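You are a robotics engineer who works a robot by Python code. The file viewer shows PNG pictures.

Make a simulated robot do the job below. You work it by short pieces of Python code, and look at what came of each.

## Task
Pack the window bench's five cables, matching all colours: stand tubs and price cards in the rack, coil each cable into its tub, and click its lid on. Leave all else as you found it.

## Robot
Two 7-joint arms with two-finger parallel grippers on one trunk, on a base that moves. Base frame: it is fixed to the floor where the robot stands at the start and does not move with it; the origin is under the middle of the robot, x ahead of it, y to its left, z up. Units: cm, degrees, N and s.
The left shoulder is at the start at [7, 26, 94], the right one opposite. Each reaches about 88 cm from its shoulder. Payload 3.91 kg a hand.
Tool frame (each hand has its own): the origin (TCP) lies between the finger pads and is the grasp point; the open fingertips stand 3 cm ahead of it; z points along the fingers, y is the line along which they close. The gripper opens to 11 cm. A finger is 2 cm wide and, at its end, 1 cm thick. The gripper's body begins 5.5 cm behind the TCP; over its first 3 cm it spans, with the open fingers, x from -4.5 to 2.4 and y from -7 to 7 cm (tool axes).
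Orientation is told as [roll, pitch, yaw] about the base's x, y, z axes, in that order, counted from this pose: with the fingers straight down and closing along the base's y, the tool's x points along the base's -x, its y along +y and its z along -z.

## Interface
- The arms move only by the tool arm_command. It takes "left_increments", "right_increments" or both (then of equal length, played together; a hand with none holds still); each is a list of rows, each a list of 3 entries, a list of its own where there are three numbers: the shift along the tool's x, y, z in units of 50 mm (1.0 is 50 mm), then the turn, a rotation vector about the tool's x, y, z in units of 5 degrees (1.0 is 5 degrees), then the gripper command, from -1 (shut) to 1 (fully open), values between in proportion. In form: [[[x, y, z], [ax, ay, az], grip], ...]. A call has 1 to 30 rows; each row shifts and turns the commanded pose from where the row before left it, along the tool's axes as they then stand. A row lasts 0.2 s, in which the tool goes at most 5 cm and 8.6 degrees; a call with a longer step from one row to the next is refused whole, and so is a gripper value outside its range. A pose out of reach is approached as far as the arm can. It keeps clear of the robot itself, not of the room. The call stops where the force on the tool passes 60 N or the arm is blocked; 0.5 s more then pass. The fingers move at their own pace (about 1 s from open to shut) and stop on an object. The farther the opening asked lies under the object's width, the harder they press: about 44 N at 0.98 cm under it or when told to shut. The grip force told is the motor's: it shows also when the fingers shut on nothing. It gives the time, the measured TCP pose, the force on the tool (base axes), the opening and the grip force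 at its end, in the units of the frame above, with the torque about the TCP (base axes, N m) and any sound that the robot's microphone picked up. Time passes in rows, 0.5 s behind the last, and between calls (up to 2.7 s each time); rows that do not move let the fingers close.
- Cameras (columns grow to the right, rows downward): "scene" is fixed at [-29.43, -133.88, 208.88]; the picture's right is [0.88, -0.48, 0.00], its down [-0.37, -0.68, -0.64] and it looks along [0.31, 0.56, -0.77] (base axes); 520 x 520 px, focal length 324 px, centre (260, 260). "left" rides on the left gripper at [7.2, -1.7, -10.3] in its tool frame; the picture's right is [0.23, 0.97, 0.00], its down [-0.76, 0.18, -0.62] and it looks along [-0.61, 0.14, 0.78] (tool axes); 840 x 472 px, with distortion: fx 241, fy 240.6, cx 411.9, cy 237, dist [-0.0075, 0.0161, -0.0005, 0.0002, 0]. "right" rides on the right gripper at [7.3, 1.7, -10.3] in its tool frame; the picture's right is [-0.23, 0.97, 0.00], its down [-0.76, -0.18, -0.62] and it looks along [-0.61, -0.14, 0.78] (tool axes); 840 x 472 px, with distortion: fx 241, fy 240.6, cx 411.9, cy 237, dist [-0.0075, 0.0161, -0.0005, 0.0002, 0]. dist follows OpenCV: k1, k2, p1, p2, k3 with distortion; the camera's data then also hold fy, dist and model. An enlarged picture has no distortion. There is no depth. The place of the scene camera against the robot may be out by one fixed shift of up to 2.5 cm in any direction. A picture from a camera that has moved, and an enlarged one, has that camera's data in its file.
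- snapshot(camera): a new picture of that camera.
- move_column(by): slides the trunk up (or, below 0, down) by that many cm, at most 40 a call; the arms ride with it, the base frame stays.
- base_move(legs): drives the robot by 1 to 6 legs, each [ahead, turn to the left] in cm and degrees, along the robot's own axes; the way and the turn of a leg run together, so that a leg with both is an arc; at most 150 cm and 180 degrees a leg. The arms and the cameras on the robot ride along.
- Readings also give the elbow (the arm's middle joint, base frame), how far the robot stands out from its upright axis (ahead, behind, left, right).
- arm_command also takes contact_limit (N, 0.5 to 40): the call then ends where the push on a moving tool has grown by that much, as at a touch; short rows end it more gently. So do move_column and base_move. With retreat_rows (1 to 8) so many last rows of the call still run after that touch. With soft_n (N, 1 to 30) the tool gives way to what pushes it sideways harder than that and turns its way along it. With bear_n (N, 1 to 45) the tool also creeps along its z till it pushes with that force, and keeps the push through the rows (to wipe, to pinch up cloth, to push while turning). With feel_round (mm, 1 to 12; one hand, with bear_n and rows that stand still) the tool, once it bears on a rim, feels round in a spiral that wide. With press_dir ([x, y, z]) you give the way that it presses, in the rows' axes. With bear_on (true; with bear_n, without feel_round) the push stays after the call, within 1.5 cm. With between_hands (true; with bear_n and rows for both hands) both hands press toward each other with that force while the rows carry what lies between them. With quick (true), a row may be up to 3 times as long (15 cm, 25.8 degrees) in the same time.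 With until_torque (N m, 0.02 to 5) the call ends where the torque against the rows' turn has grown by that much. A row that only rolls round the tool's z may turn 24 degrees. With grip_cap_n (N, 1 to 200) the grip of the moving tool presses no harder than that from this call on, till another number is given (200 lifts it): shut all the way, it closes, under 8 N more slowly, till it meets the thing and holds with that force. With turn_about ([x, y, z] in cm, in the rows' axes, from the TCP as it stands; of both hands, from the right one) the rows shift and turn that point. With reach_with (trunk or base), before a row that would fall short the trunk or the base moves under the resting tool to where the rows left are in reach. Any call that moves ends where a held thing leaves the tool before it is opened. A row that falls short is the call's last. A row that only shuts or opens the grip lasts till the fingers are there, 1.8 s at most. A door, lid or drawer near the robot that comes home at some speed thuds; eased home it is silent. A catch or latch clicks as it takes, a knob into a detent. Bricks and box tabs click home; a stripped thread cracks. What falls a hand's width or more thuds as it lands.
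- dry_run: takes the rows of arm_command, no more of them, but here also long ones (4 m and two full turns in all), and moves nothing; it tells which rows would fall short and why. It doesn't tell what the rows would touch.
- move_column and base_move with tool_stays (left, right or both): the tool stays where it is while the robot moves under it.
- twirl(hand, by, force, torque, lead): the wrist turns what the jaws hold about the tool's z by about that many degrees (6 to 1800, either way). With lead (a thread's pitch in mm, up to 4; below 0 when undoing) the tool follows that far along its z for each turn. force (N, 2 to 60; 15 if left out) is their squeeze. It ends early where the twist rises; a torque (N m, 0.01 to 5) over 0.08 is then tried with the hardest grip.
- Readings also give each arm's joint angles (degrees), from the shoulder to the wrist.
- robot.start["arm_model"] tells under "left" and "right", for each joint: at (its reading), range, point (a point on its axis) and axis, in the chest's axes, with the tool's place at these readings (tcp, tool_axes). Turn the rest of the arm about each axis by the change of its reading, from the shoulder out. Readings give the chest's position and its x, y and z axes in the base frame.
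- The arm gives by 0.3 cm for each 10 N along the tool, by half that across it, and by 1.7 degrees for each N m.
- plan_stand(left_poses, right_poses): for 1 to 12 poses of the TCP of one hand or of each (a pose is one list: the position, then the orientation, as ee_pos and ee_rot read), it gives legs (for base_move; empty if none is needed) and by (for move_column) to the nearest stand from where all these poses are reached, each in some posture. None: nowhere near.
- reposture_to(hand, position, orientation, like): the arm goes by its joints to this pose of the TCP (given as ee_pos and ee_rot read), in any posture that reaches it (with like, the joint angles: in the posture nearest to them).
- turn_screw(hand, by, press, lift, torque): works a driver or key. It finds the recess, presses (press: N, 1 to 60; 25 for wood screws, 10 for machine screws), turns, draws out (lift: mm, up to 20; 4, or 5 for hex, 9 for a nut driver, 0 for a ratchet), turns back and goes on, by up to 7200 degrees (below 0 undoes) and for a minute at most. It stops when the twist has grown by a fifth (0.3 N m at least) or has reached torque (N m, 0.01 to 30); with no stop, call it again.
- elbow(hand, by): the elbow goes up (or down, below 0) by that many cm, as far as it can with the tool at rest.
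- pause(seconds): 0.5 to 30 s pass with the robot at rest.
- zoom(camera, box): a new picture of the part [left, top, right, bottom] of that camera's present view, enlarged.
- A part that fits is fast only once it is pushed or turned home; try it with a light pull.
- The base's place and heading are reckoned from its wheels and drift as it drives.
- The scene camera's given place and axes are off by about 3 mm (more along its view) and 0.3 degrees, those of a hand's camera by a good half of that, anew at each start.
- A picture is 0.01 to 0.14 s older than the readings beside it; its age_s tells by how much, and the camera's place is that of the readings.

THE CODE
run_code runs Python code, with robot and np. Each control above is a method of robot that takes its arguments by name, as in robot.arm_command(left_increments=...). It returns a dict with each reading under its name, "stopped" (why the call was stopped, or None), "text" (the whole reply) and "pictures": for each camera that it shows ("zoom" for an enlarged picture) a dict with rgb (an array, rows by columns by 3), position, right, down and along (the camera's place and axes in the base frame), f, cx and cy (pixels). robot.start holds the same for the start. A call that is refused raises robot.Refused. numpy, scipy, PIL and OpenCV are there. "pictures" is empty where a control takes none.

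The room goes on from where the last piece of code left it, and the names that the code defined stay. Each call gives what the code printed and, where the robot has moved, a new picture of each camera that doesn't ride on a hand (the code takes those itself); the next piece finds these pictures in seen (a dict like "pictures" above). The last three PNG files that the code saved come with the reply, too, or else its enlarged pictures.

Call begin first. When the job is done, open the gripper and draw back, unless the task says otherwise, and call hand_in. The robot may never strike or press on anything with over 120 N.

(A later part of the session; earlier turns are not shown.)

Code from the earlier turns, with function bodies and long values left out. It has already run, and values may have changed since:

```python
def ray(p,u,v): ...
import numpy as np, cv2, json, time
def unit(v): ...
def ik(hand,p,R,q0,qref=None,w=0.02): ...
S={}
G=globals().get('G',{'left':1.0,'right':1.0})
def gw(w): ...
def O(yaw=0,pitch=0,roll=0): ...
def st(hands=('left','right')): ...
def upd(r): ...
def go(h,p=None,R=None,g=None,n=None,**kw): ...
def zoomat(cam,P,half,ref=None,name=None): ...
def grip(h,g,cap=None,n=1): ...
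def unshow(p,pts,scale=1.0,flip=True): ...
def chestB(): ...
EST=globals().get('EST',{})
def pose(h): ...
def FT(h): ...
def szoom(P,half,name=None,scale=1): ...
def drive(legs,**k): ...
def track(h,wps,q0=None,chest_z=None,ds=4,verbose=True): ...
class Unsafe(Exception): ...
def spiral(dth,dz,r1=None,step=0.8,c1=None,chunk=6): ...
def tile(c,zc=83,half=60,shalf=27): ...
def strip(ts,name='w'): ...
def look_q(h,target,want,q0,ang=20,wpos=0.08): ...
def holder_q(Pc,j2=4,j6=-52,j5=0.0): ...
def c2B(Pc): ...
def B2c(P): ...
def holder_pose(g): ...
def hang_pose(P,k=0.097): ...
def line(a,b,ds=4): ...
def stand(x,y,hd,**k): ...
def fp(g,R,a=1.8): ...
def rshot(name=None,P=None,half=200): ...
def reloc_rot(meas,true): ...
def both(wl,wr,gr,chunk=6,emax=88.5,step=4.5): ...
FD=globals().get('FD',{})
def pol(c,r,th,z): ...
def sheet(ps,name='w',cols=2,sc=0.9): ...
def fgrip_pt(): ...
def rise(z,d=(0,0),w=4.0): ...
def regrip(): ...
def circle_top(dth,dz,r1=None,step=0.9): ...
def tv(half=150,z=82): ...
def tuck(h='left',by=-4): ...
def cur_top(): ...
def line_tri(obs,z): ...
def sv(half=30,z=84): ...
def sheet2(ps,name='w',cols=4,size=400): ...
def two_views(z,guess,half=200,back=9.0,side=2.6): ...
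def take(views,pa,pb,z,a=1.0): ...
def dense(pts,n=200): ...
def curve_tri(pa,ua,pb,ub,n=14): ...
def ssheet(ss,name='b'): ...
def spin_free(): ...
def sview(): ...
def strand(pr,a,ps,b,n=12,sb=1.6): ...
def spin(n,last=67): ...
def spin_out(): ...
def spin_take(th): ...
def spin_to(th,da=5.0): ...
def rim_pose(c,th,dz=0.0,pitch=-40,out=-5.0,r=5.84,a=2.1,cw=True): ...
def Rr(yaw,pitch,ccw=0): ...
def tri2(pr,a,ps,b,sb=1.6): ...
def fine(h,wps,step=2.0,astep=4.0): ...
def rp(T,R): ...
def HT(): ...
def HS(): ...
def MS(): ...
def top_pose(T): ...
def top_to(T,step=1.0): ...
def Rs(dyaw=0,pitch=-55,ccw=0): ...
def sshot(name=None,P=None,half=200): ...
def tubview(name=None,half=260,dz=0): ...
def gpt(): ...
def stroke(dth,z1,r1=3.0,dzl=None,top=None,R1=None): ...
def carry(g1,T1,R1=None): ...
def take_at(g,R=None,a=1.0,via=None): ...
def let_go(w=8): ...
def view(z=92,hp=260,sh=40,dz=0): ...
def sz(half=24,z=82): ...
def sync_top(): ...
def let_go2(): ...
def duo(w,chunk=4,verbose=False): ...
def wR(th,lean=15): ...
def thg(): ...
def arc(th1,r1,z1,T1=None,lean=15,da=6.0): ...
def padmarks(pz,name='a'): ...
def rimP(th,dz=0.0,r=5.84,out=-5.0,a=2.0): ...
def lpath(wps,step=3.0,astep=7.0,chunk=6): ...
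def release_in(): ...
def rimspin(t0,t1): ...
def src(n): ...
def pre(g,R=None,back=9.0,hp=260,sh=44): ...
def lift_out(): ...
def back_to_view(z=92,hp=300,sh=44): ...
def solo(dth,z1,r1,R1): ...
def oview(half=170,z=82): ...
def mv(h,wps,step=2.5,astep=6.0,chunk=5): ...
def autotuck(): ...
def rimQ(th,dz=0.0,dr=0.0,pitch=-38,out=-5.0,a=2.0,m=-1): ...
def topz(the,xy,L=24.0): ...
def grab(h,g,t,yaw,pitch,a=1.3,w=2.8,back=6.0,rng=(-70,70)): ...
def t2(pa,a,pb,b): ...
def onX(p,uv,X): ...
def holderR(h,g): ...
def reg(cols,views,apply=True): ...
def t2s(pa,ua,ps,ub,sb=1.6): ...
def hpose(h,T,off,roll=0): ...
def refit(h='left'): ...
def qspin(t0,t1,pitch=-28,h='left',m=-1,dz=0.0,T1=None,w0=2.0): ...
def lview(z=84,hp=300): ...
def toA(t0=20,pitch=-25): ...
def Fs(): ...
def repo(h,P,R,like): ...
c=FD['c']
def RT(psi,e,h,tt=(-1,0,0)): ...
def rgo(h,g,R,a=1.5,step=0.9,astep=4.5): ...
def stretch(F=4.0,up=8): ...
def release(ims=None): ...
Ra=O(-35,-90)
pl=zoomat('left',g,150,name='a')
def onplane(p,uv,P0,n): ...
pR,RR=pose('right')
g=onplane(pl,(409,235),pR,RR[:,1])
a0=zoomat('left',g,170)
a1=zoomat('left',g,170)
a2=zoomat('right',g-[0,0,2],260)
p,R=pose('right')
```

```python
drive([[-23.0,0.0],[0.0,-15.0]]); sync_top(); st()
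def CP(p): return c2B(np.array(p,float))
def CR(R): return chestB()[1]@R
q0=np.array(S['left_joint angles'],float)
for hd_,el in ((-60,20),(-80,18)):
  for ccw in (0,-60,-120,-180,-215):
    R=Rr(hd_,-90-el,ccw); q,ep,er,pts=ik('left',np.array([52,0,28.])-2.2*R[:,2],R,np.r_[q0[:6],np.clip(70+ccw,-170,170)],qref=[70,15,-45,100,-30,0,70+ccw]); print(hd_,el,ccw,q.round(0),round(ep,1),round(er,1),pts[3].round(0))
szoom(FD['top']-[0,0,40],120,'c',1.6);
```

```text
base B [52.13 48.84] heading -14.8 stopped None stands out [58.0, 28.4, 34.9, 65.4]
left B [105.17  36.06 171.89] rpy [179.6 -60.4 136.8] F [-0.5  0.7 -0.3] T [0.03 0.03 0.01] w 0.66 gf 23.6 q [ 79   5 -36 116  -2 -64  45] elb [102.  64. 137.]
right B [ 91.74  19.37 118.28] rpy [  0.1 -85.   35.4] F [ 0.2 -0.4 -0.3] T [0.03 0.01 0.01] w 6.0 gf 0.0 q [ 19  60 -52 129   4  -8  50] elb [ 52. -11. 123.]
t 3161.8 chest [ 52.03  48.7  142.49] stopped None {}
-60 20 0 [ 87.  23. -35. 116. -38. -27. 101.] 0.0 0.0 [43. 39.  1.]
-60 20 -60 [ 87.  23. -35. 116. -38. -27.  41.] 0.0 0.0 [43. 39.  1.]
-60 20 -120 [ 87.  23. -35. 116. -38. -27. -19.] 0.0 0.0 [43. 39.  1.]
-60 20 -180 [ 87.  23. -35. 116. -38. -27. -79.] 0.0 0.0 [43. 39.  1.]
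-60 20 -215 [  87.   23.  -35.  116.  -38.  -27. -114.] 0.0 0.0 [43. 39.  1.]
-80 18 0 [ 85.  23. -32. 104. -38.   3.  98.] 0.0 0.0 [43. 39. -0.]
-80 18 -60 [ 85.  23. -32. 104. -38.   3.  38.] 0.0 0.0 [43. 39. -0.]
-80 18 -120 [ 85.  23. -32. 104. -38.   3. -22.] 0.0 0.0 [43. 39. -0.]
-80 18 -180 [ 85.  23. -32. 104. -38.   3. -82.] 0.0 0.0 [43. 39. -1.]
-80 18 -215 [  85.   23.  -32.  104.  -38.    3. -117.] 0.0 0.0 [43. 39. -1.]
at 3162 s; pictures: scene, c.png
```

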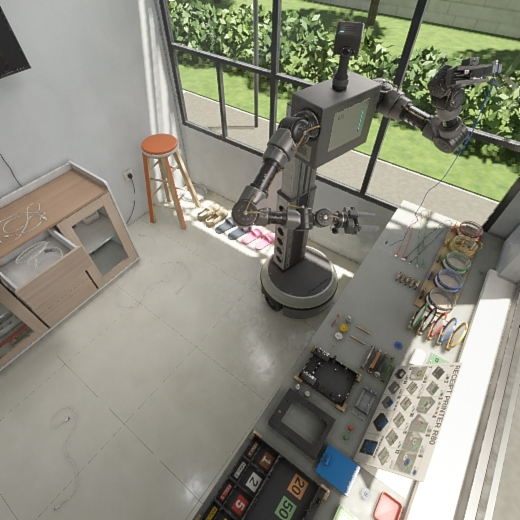

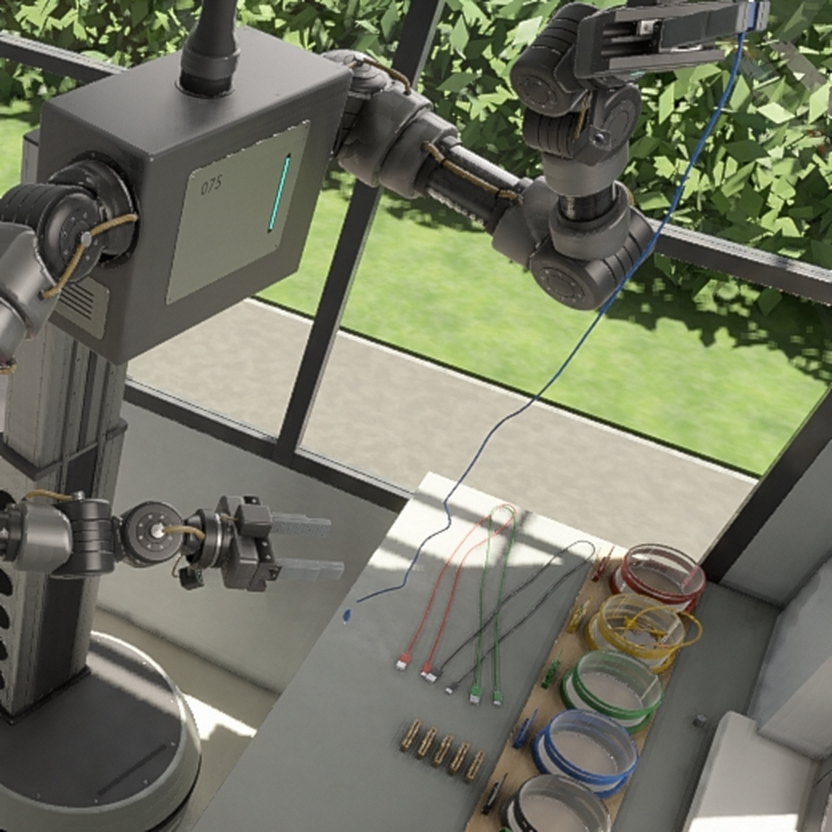

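```python
def Lp(M,R,zw=0.0):
    """pose (bench frame) of a hand whose axis point at tool z=zw lies at chest point M"""
    return CP(np.array(M,float)-zw*R[:,2]),CR(R)
mv('left',[Lp([52,0,27],Rr(-70,-115,0),2.2)],step=1.5,astep=5,chunk=8); upd(robot.pause(seconds=2)); ims=[]
for k in (-50,-100,-150,-200):
    mv('left',[Lp([52,0,27],Rr(-70,-115,k),2.2)],step=1.5,astep=5,chunk=10); ims.append(zoomat('left',pose('left')[0],200))
sheet(ims); st('left'); szoom(pose('left')[0]-[0,0,4],30,'c',1.4);
```

```text
left B [102.09  37.36 168.57] rpy [-143.7   58.4  -44. ] F [-0.  -0.4  0.4] T [-0.01 -0.02  0.03] w 0.66 gf 23.2 q [  83   26  -40  113  -23  -13 -104] elb [102.  78. 141.]
t 3184.1 chest [ 52.02  48.67 142.49] stopped None {}
at 3185 s; pictures: scene, w.png, c.png
```

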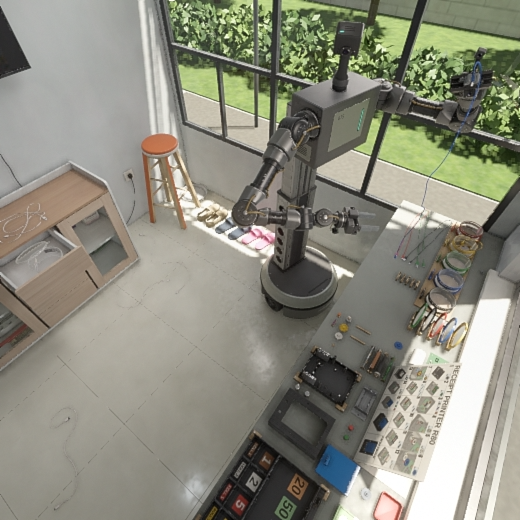

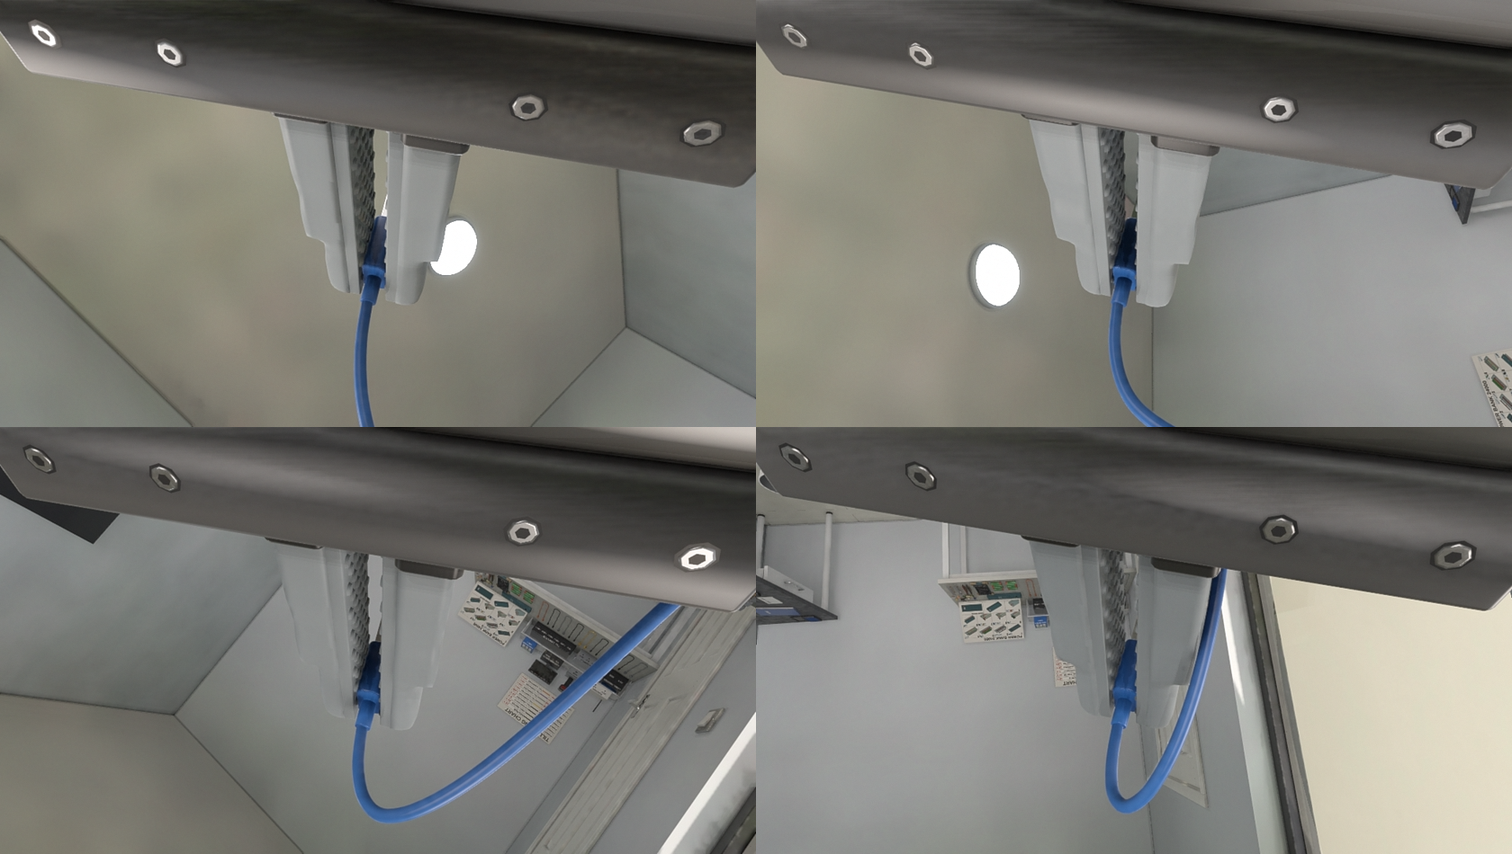

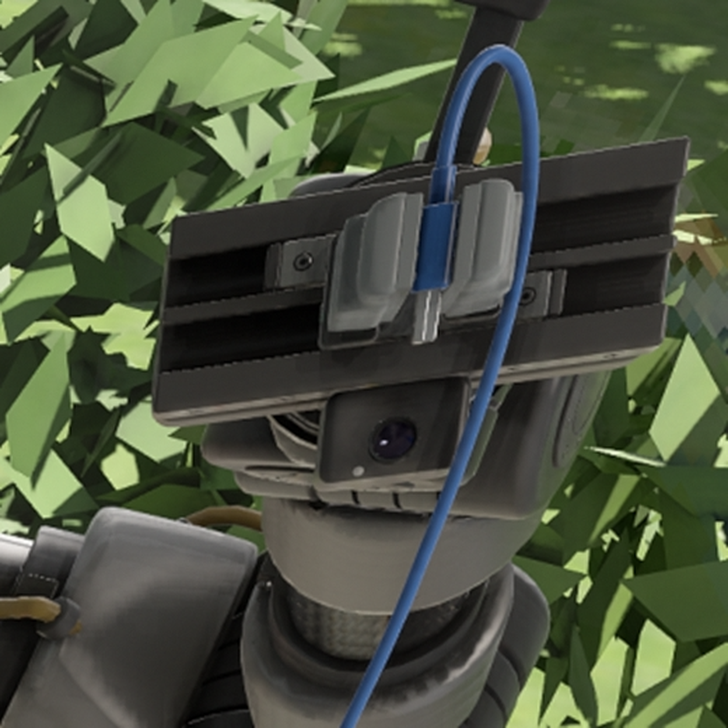

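```python
Rg=O(35,-140); gc=np.array([53.5,-1.0,-7.0])
track('right',[pose('right'),Lp(gc-[12,9,6],O(42,-110)),Lp(gc-[7,5,0],Rg,2.2),Lp(gc,Rg,2.2)])
mv('right',[(*Lp(gc-[12,9,6],O(42,-110)),gw(5)),Lp(gc-[7,5,0],Rg,2.2)],step=2.5,astep=6); upd(robot.pause(seconds=2)); st()
pr=zoomat('right',CP(gc+[0,0,8]),330,name='a'); pb=zoomat('right',pose('left')[0],60,name='b'); ps=szoom(CP(gc+[0,0,3]),44,'c',1.6)
```

```text
[ 91.73  19.34 118.27] [  0. -85.  35.] [ 17.  60. -50. 129.   3.  -7.  49.] m 15.0 e 0.0 0.0 elb [ 52. -11. 123.]
[ 89.57  28.38 129.48] [ 180.  -70. -153.] [  4.  32. -39. 142.  10. -15.  23.] m 2.0 e 0.0 0.0 elb [ 52.   3. 110.]
[ 94.1   30.47 133.8 ] [ 180.  -40. -160.] [  6.  10. -35. 123.   9.  17.  11.] m 17.0 e 0.0 0.0 elb [ 57.  15. 105.]
[102.15  33.51 133.8 ] [ 180.  -40. -160.] [ 15.   2. -34. 108.   7.  20.  10.] m 9.0 e 0.0 0.0 elb [ 64.  19. 107.]
left B [102.09  37.36 168.57] rpy [-143.7   58.4  -44. ] F [ 0.6  0.4 -0.6] T [ 0.01 -0.03 -0.01] w 0.66 gf 23.0 q [  83   26  -40  113  -23  -13 -104] elb [103.  78. 141.]
right B [ 94.16  30.51 133.81] rpy [ 180.   -40.  -159.9] F [-1.6  0.7  1.1] T [ 0.    0.02 -0.03] w 5.07 gf 0.1 q [ 14  18 -50 123  27  16  13] elb [ 60.  10. 107.]
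t 3192.3 chest [ 52.09  48.62 142.4 ] stopped None {}
at 3192 s; pictures: scene, a.png, b.png, c.png
```

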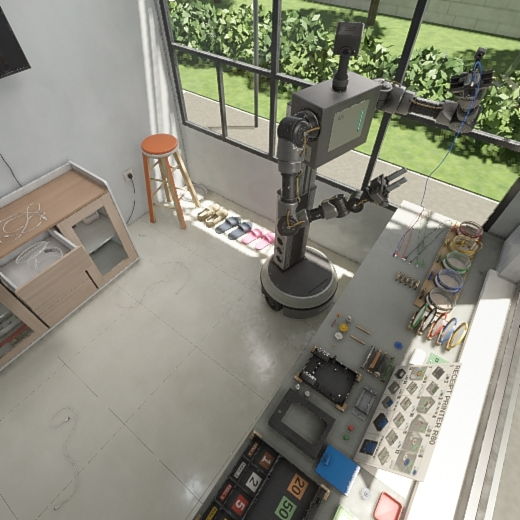

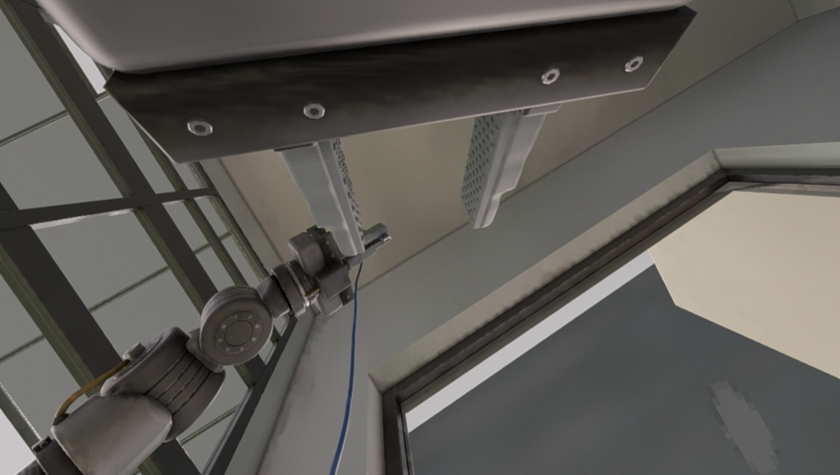

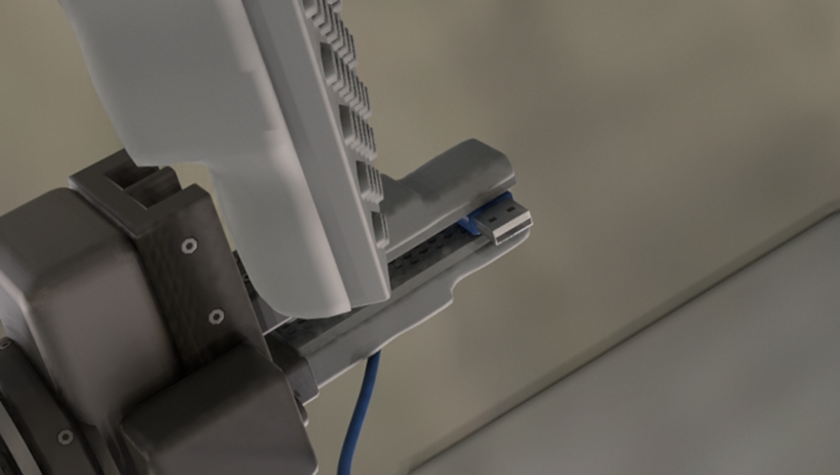

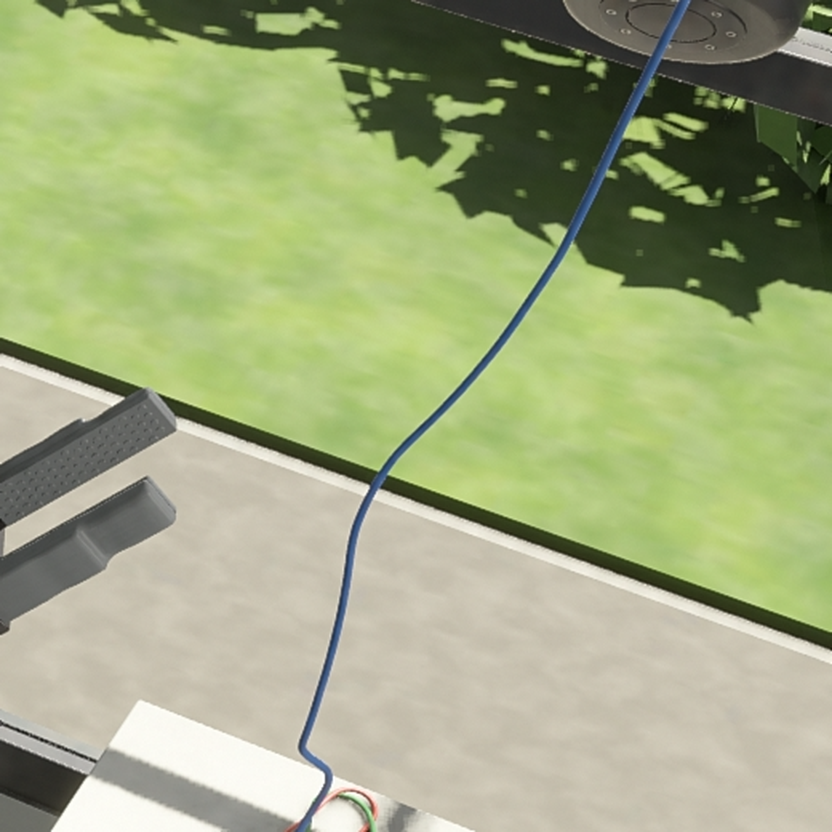

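```python
cv=curve_tri(pr,unshow(pr,[(357,290),(355,330),(351,385),(344,432),(333,472)]),ps,unshow(ps,[(683,0),(635,100),(575,230),(510,330),(450,400),(395,460),(362,515),(345,590),(328,670),(303,745)],1.6,False),12); print(cv.round(2))
pL,RL=pose('left'); print(onplane(pb,(372,355),pL-2.2*RL[:,1],RL[:,1]),RL.T@(onplane(pb,(372,355),pL+2.2*RL[:,1],RL[:,1])-pL),RL.T@(onplane(pb,(372,355),pL-2.2*RL[:,1],RL[:,1])-pL))
```

```text
[[103.    39.15 153.66   2.31]
 [104.2   39.91 152.95   1.04]
 [105.18  40.52 151.87   0.02]
 [105.2   40.48 148.9    0.01]
 [105.3   40.51 146.64   0.01]
 [105.39  40.57 144.76   0.02]
 [105.34  40.54 142.93   0.02]
 [105.26  40.54 141.33   0.02]
 [105.04  40.47 139.79   0.01]
 [104.77  40.41 138.39   0.  ]
 [104.47  40.37 137.15   0.02]
 [104.18  40.32 136.06   0.02]]
[104.16  39.86 167.66] [-6.9   2.2  -4.63] [-0.65 -2.2  -2.47]
at 3192 s; pictures: none, as the robot has not moved
```

```python
for uv in [(450,400),(395,460),(375,490),(362,515),(350,560)]:
    o,d=ray(ps,*unshow(ps,[uv],1.6,False)[0]); print((o+d*(40.25-o[1])/d[1]).round(2))
g=np.array([103.8,40.25,134.8]); R=CR(Rg); dh=unit(np.r_[R[:2,2],0])
mv('right',[(fp(g,R,2.3)-6*dh,R,gw(4)),(fp(g,R,2.3),R)],step=1.3,chunk=8); a0=zoomat('right',g,200); s0=szoom(g,16)
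grip('right',-1,cap=15,n=3); st('right'); a1=zoomat('right',g,200); s1=szoom(g,16); sheet([a0,a1]); ssheet([s0,s1])
```

```text
[104.1   40.25 135.75]
[103.24  40.25 132.6 ]
[103.05  40.25 131.09]
[103.02  40.25 129.85]
[103.36  40.25 127.75]
right B [102.45  39.77 133.08] rpy [ 180.  -40. -160.] F [ 1.1 -0.5  0.1] T [0.   0.01 0.07] w 0.3 gf 13.9 q [ 22   2 -53 103  25  20   9] elb [ 67.  19. 107.]
t 3200.0 chest [ 52.09  48.62 142.4 ] stopped None {}
at 3200 s; pictures: scene, w.png, b.png
```

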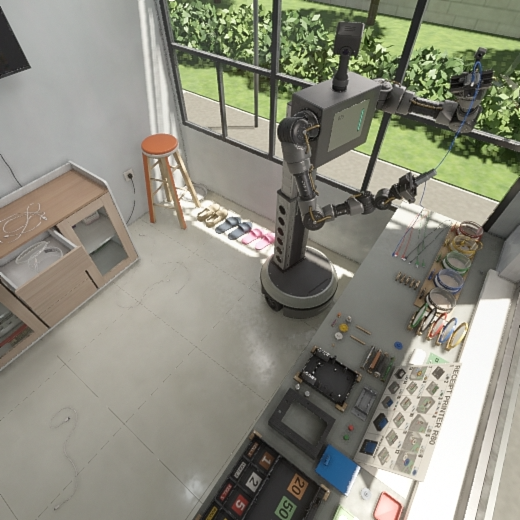

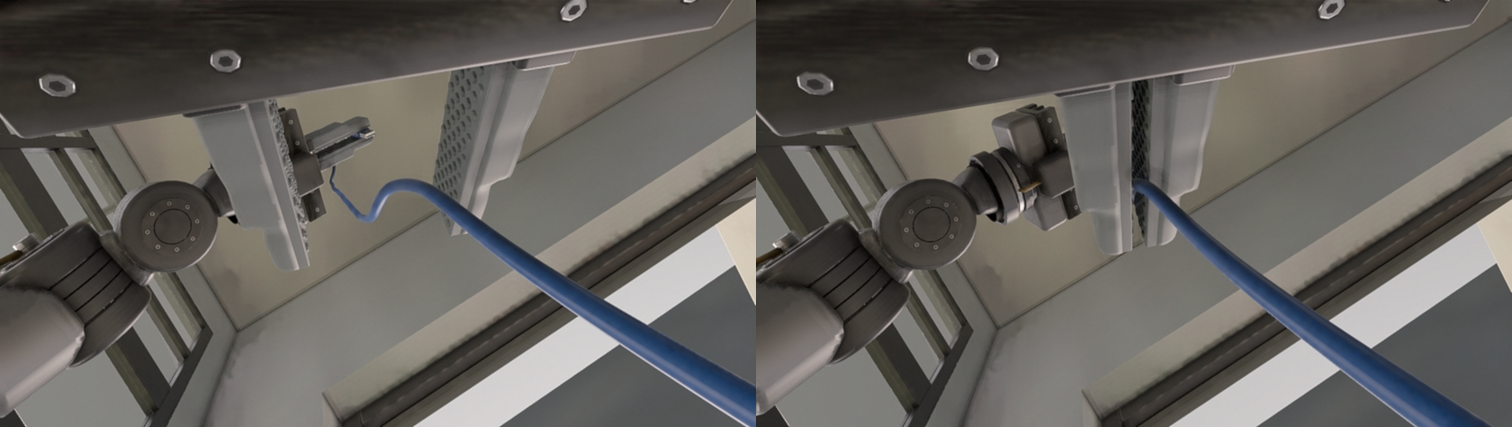

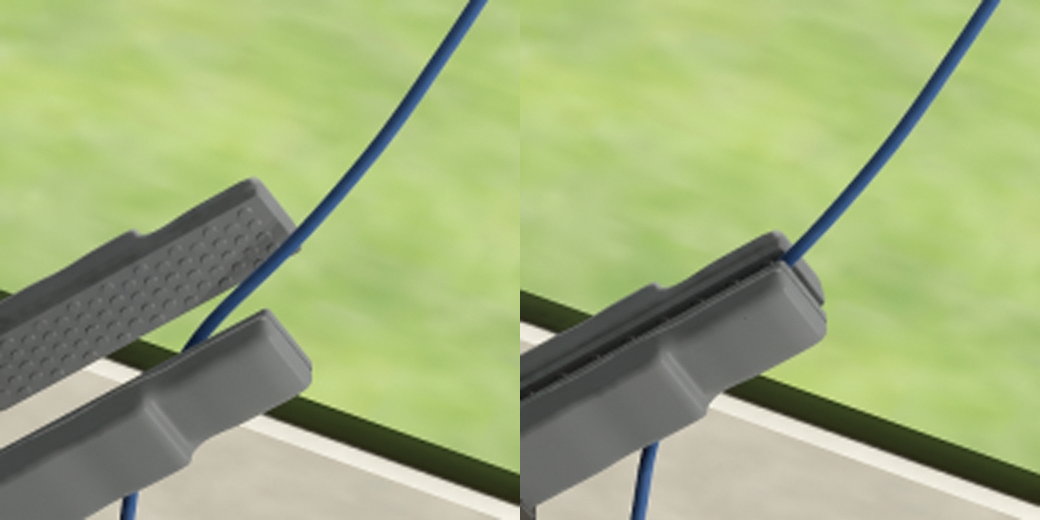

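```python
WD=dict(C=np.array([51,0,0.]),zw=-2.5,lead=0.0,beta=8,rho=13.7/2/np.pi,roll=-200,el=5,phi=0.0,D=31.0,off=3.0)
def wposes(phi,D,C=None,lead=None):
    C=WD['C'] if C is None else C; lead=WD['lead'] if lead is None else lead
    RL=Rr(-90,-90-WD['el'],WD['roll']); a=RL[:,2]; e2=np.array([-1.,0,0]); e1=unit(np.array([0,0,-1.])+a[2]*a)
    u=np.cos(np.radians(phi))*e1+np.sin(np.radians(phi))*e2; b=np.radians(WD['beta'])
    M=C-0.5*D*u; P=C+0.5*D*u+lead*a; z=unit(-a*np.cos(b)-u*np.sin(b)); x=unit(np.array([0,0,-1.])+z[2]*z); RR=np.c_[x,np.cross(z,x),z]
    return Lp(M,RL,WD['zw']),Lp(P,RR,WD['off']),chestB()[1]@u
def invo(D): r=WD['rho']; return np.sqrt(D*D-r*r)-r*np.arccos(r/D)
def Dof(L):
    from scipy.optimize import brentq
    return brentq(lambda D:invo(D)-L,WD['rho']+1e-3,200) if L>0.01 else WD['rho']
def wgo(ws):
    for i in range(0,len(ws),6):
        both([w[0] for w in ws[i:i+6]],[w[1] for w in ws[i:i+6]],G['right'],chunk=6,emax=89.5)
        F=np.linalg.norm(FT('right')[0])
        if F>9: raise Unsafe('tension %.1f'%F)
def wstart(D):
    l,r,u=wposes(WD['phi'],D); fl=fine('left',[l],2.0,5); fr=fine('right',[r],2.0,5); duo({'left':fl,'right':fr}); WD['D']=D
def wpull(F=2.5,far=6):
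    l,r,u=wposes(WD['phi'],WD['D']); p,R=pose('right')
    rr=go('right',p+far*u,R,step=0.35,quiet=True,contact_limit=F,check=False); EST.pop('right',None)
    pl,RL=pose('left'); pr_,RR=pose('right'); d=pr_+WD['off']*RR[:,2]-(pl+WD['zw']*RL[:,2]); D=np.linalg.norm(d-(d@RL[:,2])*RL[:,2])
    print('phi %4d  D %.2f -> %.2f  len %.2f  F %.1f'%(WD['phi'],WD['D'],D,invo(D),np.linalg.norm(FT('right')[0])),'' if rr['stopped'] else 'NO TENSION',S['right_gripper_width'],S['left_gripper_width']); WD['D']=D; return bool(rr['stopped'])
def worbit(dphi,slack=0.8):
    L0=invo(WD['D']); n=int(np.ceil(max(np.radians(dphi)*WD['D']/2/2.6,dphi/15))); ws=[]
    for s in np.linspace(0,1,n+1)[1:]:
        D=max(Dof(L0-WD['rho']*np.radians(dphi*s)-slack*min(1,3*s)),WD.get('Dmin',4.4)); ws.append(wposes(WD['phi']+dphi*s,D))
    wgo(ws); WD['phi']+=dphi; WD['D']=D
def wview():
    pl,RL=pose('left'); return szoom(pl-1*RL[:,2],15),zoomat('left',pl,200)
wstart(30.5); st(); s0,a0=wview(); wpull(); s1,a1=wview()
ssheet([s0,s1,szoom(CP(WD['C']),80)]); sheet([a0,a1])
```

```text
left B [101.09  34.41 157.8 ] rpy [-104.5   69.4  -28.4] F [ 0.4 -0.9  0. ] T [-0.04 -0.03  0.01] w 0.66 gf 23.8 q [  83   28  -47  105  -33   16 -105] elb [103.  78. 141.]
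right B [100.32  31.32 127.02] rpy [-178.9  -86.9 -105.9] F [ 0.4 -0.4  0.4] T [0.04 0.03 0.04] w 0.3 gf 14.5 q [ 50  38 -57 104 -26  28  60] elb [ 71.  -5. 124.]
t 3206.0 chest [ 51.99  48.58 142.43] stopped None {}
phi    0  D 30.50 -> 35.01  len 31.65  F 1.6  0.3 0.66
at 3211 s; pictures: scene, b.png, w.png
```

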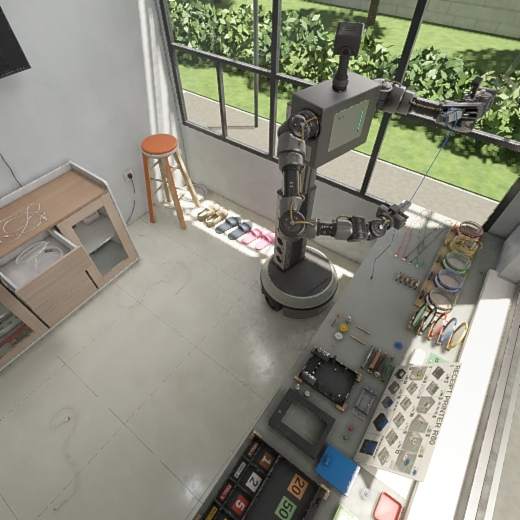

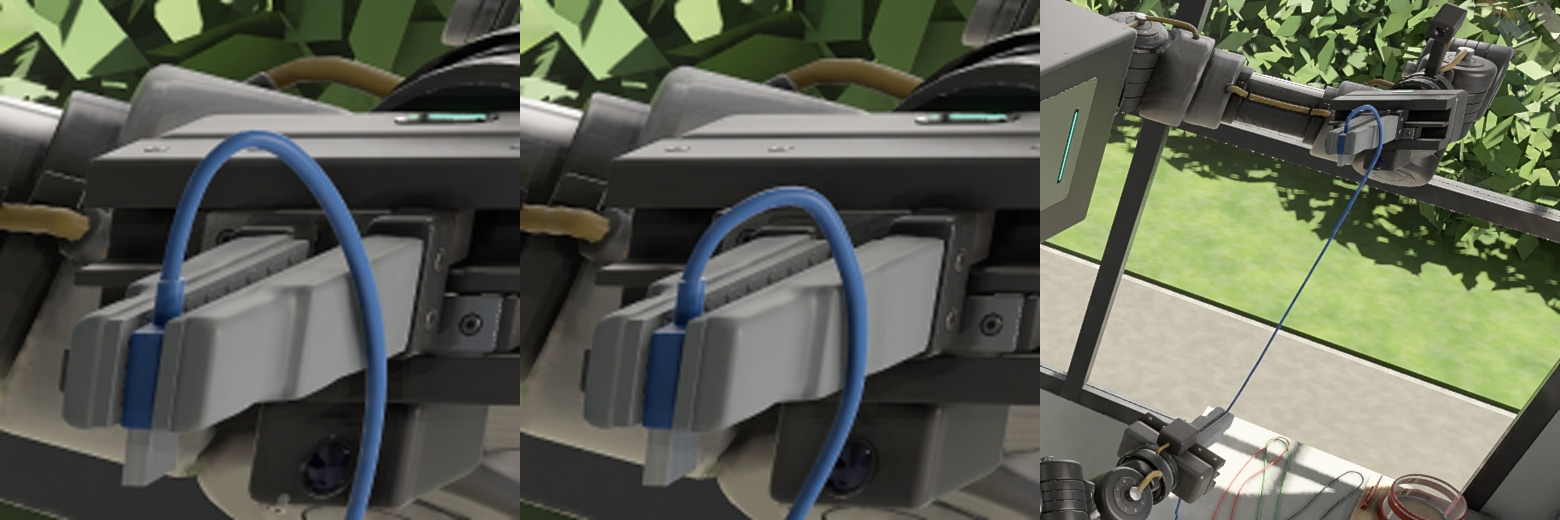

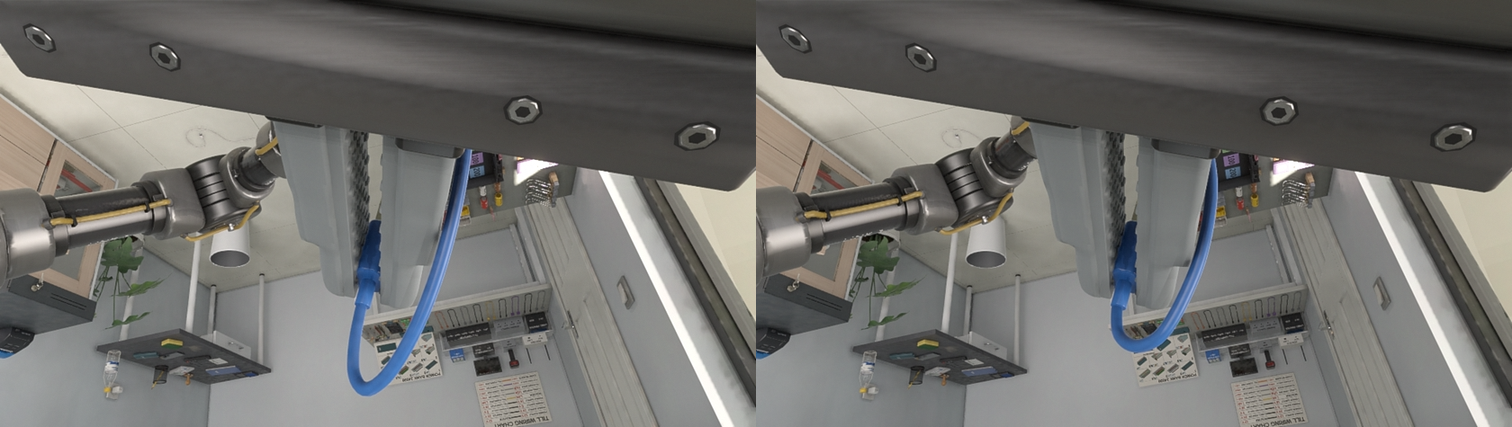

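```python
ss=[];ims=[]
for k in range(3):
    worbit(60); wpull(); s,a=wview(); ss.append(s); ims.append(a)
ssheet(ss); sheet(ims+[zoomat('right',pose('right')[0],260)]); szoom(CP(WD['C']),80,'c',1.3); st()
```

```text
phi   60  D 31.92 -> 32.37  len 29.02  F 2.1  0.3 0.66
Traceback (most recent call last):
  File "code409", line 3, in <module>
    worbit(60); wpull(); s,a=wview(); ss.append(s); ims.append(a)
    ~~~~~~^^^^
  File "code408", line 28, in worbit
    wgo(ws); WD['phi']+=dphi; WD['D']=D
    ~~~^^^^
  File "code408", line 14, in wgo
    both([w[0] for w in ws[i:i+6]],[w[1] for w in ws[i:i+6]],G['right'],chunk=6,emax=89.5)
    ~~~~^^^^^^^^^^^^^^^^^^^^^^^^^^^^^^^^^^^^^^^^^^^^^^^^^^^^^^^^^^^^^^^^^^^^^^^^^^^^^^^^^^
Short: right hand would fall short: row 1, 2, 3 (row 1: joint 4 at its end (1 is at the shoulder); short by 2.0 cm and 1.0 degrees; another posture of the arm reaches the last pose; with reach_with the robot looks for a place from which the rows are in reach)
at 3216 s; pictures: scene, 5509_zoom.png, 5511_zoom.png
```

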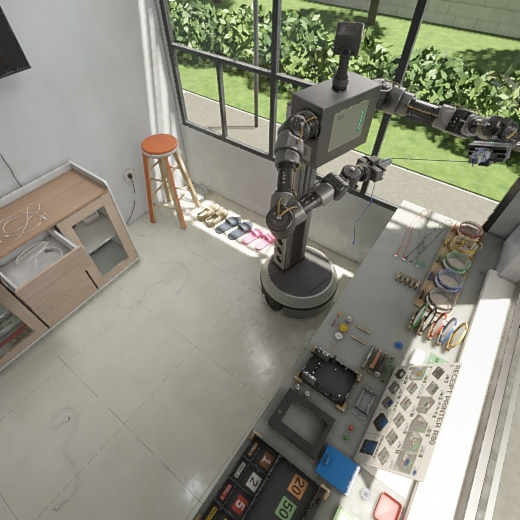

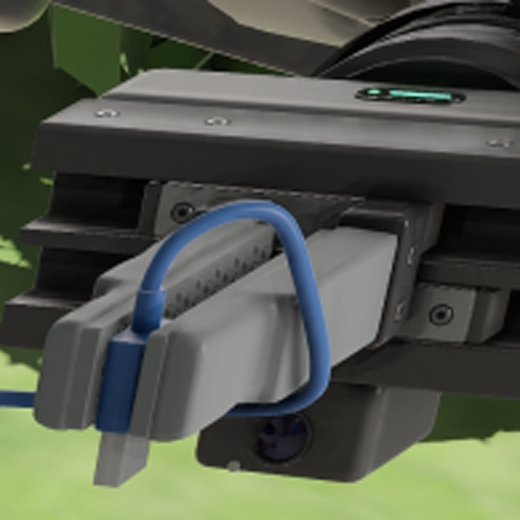

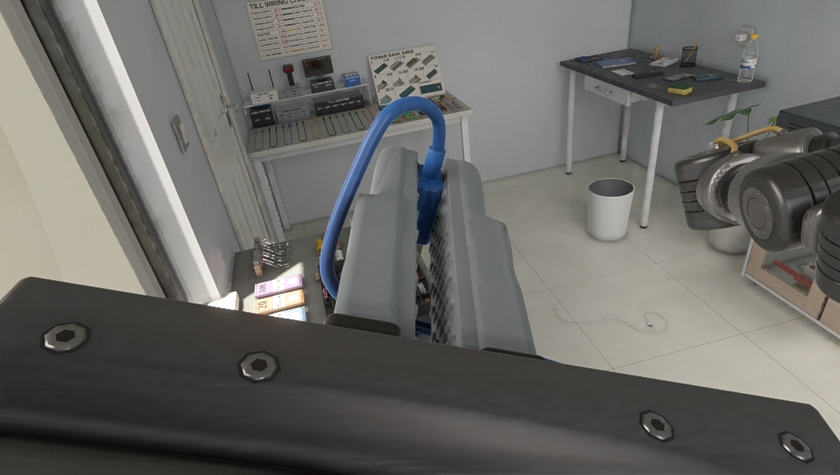

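```python
_wposes=wposes
def wposes(phi,D,C=None,lead=None):
    s=np.sin(np.radians(phi)); k=np.clip((D-14)/18,0,1.2)
    return _wposes(phi,D,WD['C']+np.array([3.0*s*k,0,-8*abs(s)*k*(1 if s>0 else 0.6)]),lead)
WD['beta']=4; wstart(WD['D']-0.6)
ss=[];ims=[]
for k in range(3):
    worbit(60); wpull(); s,a=wview(); ss.append(s); ims.append(a)
ssheet(ss); sheet(ims+[zoomat('right',pose('right')[0],260)]); szoom(CP(WD['C']),80,'c',1.3); st()
```

```text
phi  120  D 28.68 -> 29.23  len 25.89  F 1.8  0.3 0.66
phi  180  D 26.14 -> 26.84  len 23.51  F 1.2  0.3 0.65
phi  240  D 23.75 -> 24.87  len 21.54  F 1.6  0.3 0.66
left B [ 89.22  35.62 134.49] rpy [-104.4   69.4  -28.3] F [ 0.6 -0.6  0.2] T [ 0.03  0.02 -0.03] w 0.66 gf 22.8 q [  55   35  -63  130  -17   -1 -128] elb [ 97.  84. 125.]
right B [110.45  30.76 146.92] rpy [ -0.8 -83.2  79.7] F [-1.6 -0.1  0. ] T [-0.06 -0.    0.04] w 0.3 gf 14.1 q [ 86  27 -60  79 -43  38  73] elb [ 81.  -1. 141.]
t 3230.1 chest [ 51.94  48.59 142.41] stopped stopped in row 5 (right hand): the force on the tool changed by as much as was asked; the commanded pose now lies on the row's line, as far along as the tool got {}
at 3231 s; pictures: scene, b.png, w.png, c.png
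```

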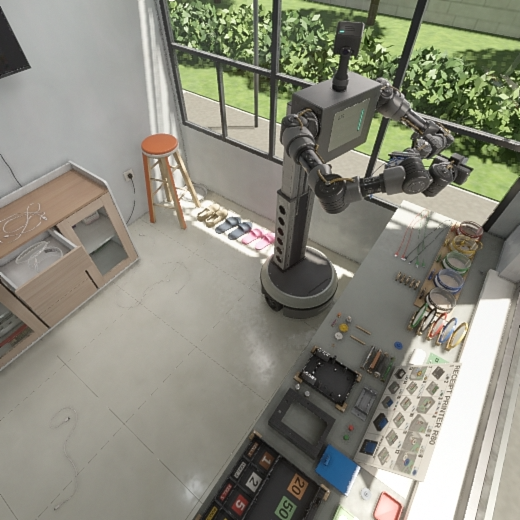

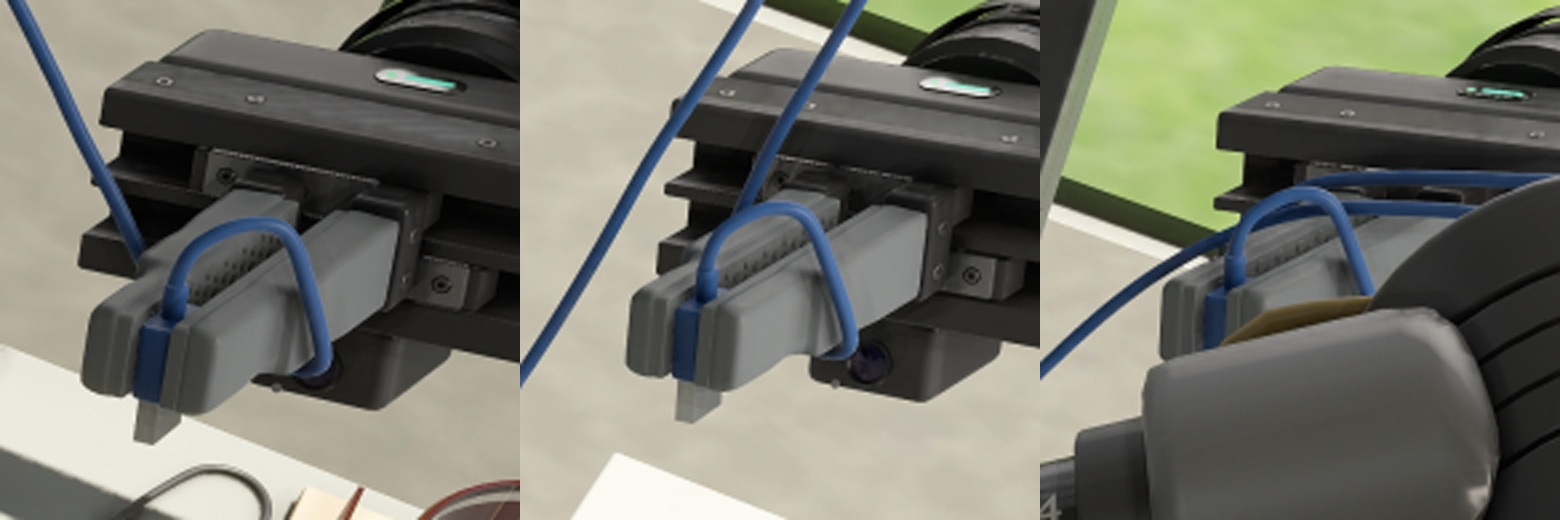

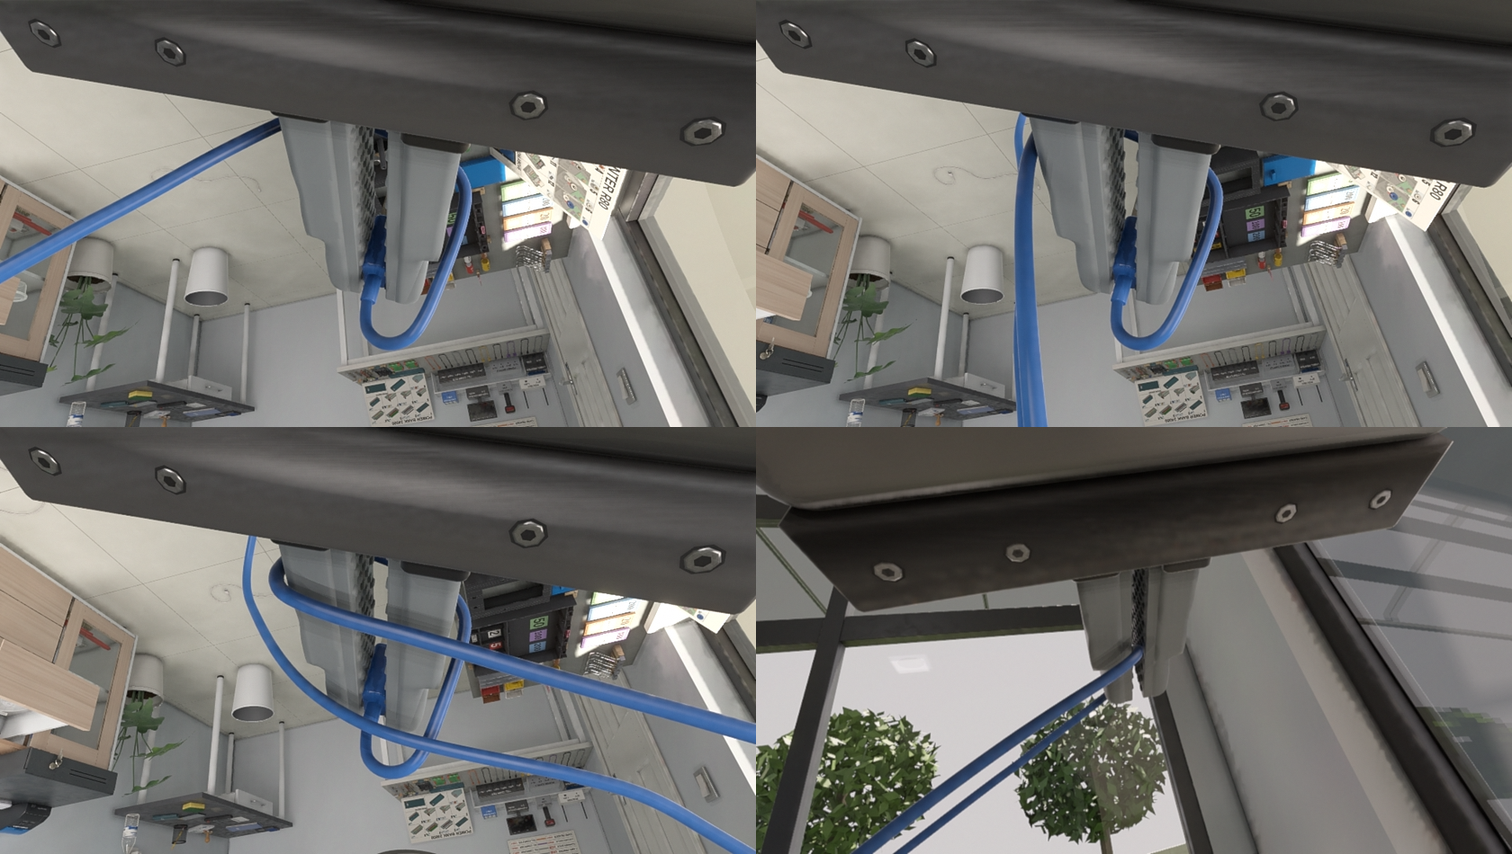

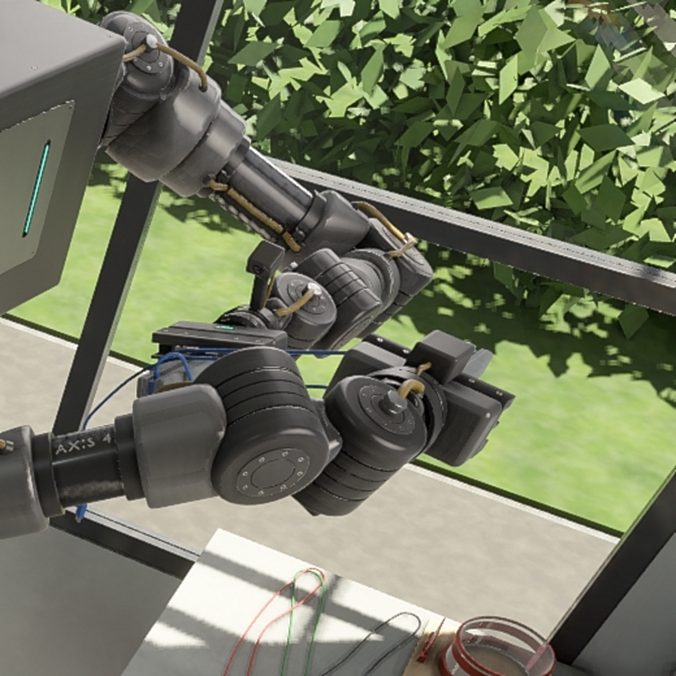

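```python
def leadf(phi):
    f=phi%360; return WD['lead']+WD.get('over',6.0)*float(np.interp(f,[0,95,140,225,275,360],[0,0,1,1,0,0]))
def wposes(phi,D,C=None,lead=None):
    s=np.sin(np.radians(phi)); k=np.clip((D-14)/18,0,1.2); ld=leadf(phi) if lead is None else lead
    return _wposes(phi,D,WD['C']+np.array([3.0*s*k,0.4*ld,-8*abs(s)*k*(1 if s>0 else 0.6)]),ld)
def Dlead(D,ld): return np.sqrt(max(D*D-ld*ld,WD.get('Dmin',4.4)**2))
# back to 150 with the true (sloping) length
ws=[]; L0=invo(WD['D'])
for ph in np.arange(230,149,-10.):
    ld=6*min(1,max(0,(200-ph)/40)); D=Dof(L0+WD['rho']*np.radians(240-ph)-1.2); ws.append(wposes(ph,Dlead(D,ld),lead=ld))
wgo(ws); WD['phi']=150; WD['D']=D; upd(robot.pause(seconds=1.5))
s,a=wview(); ssheet([s,szoom(CP(WD['C']),80)]); sheet([a,zoomat('right',pose('right')[0],330)])
```

```text
at 3237 s; pictures: scene, b.png, w.png
```

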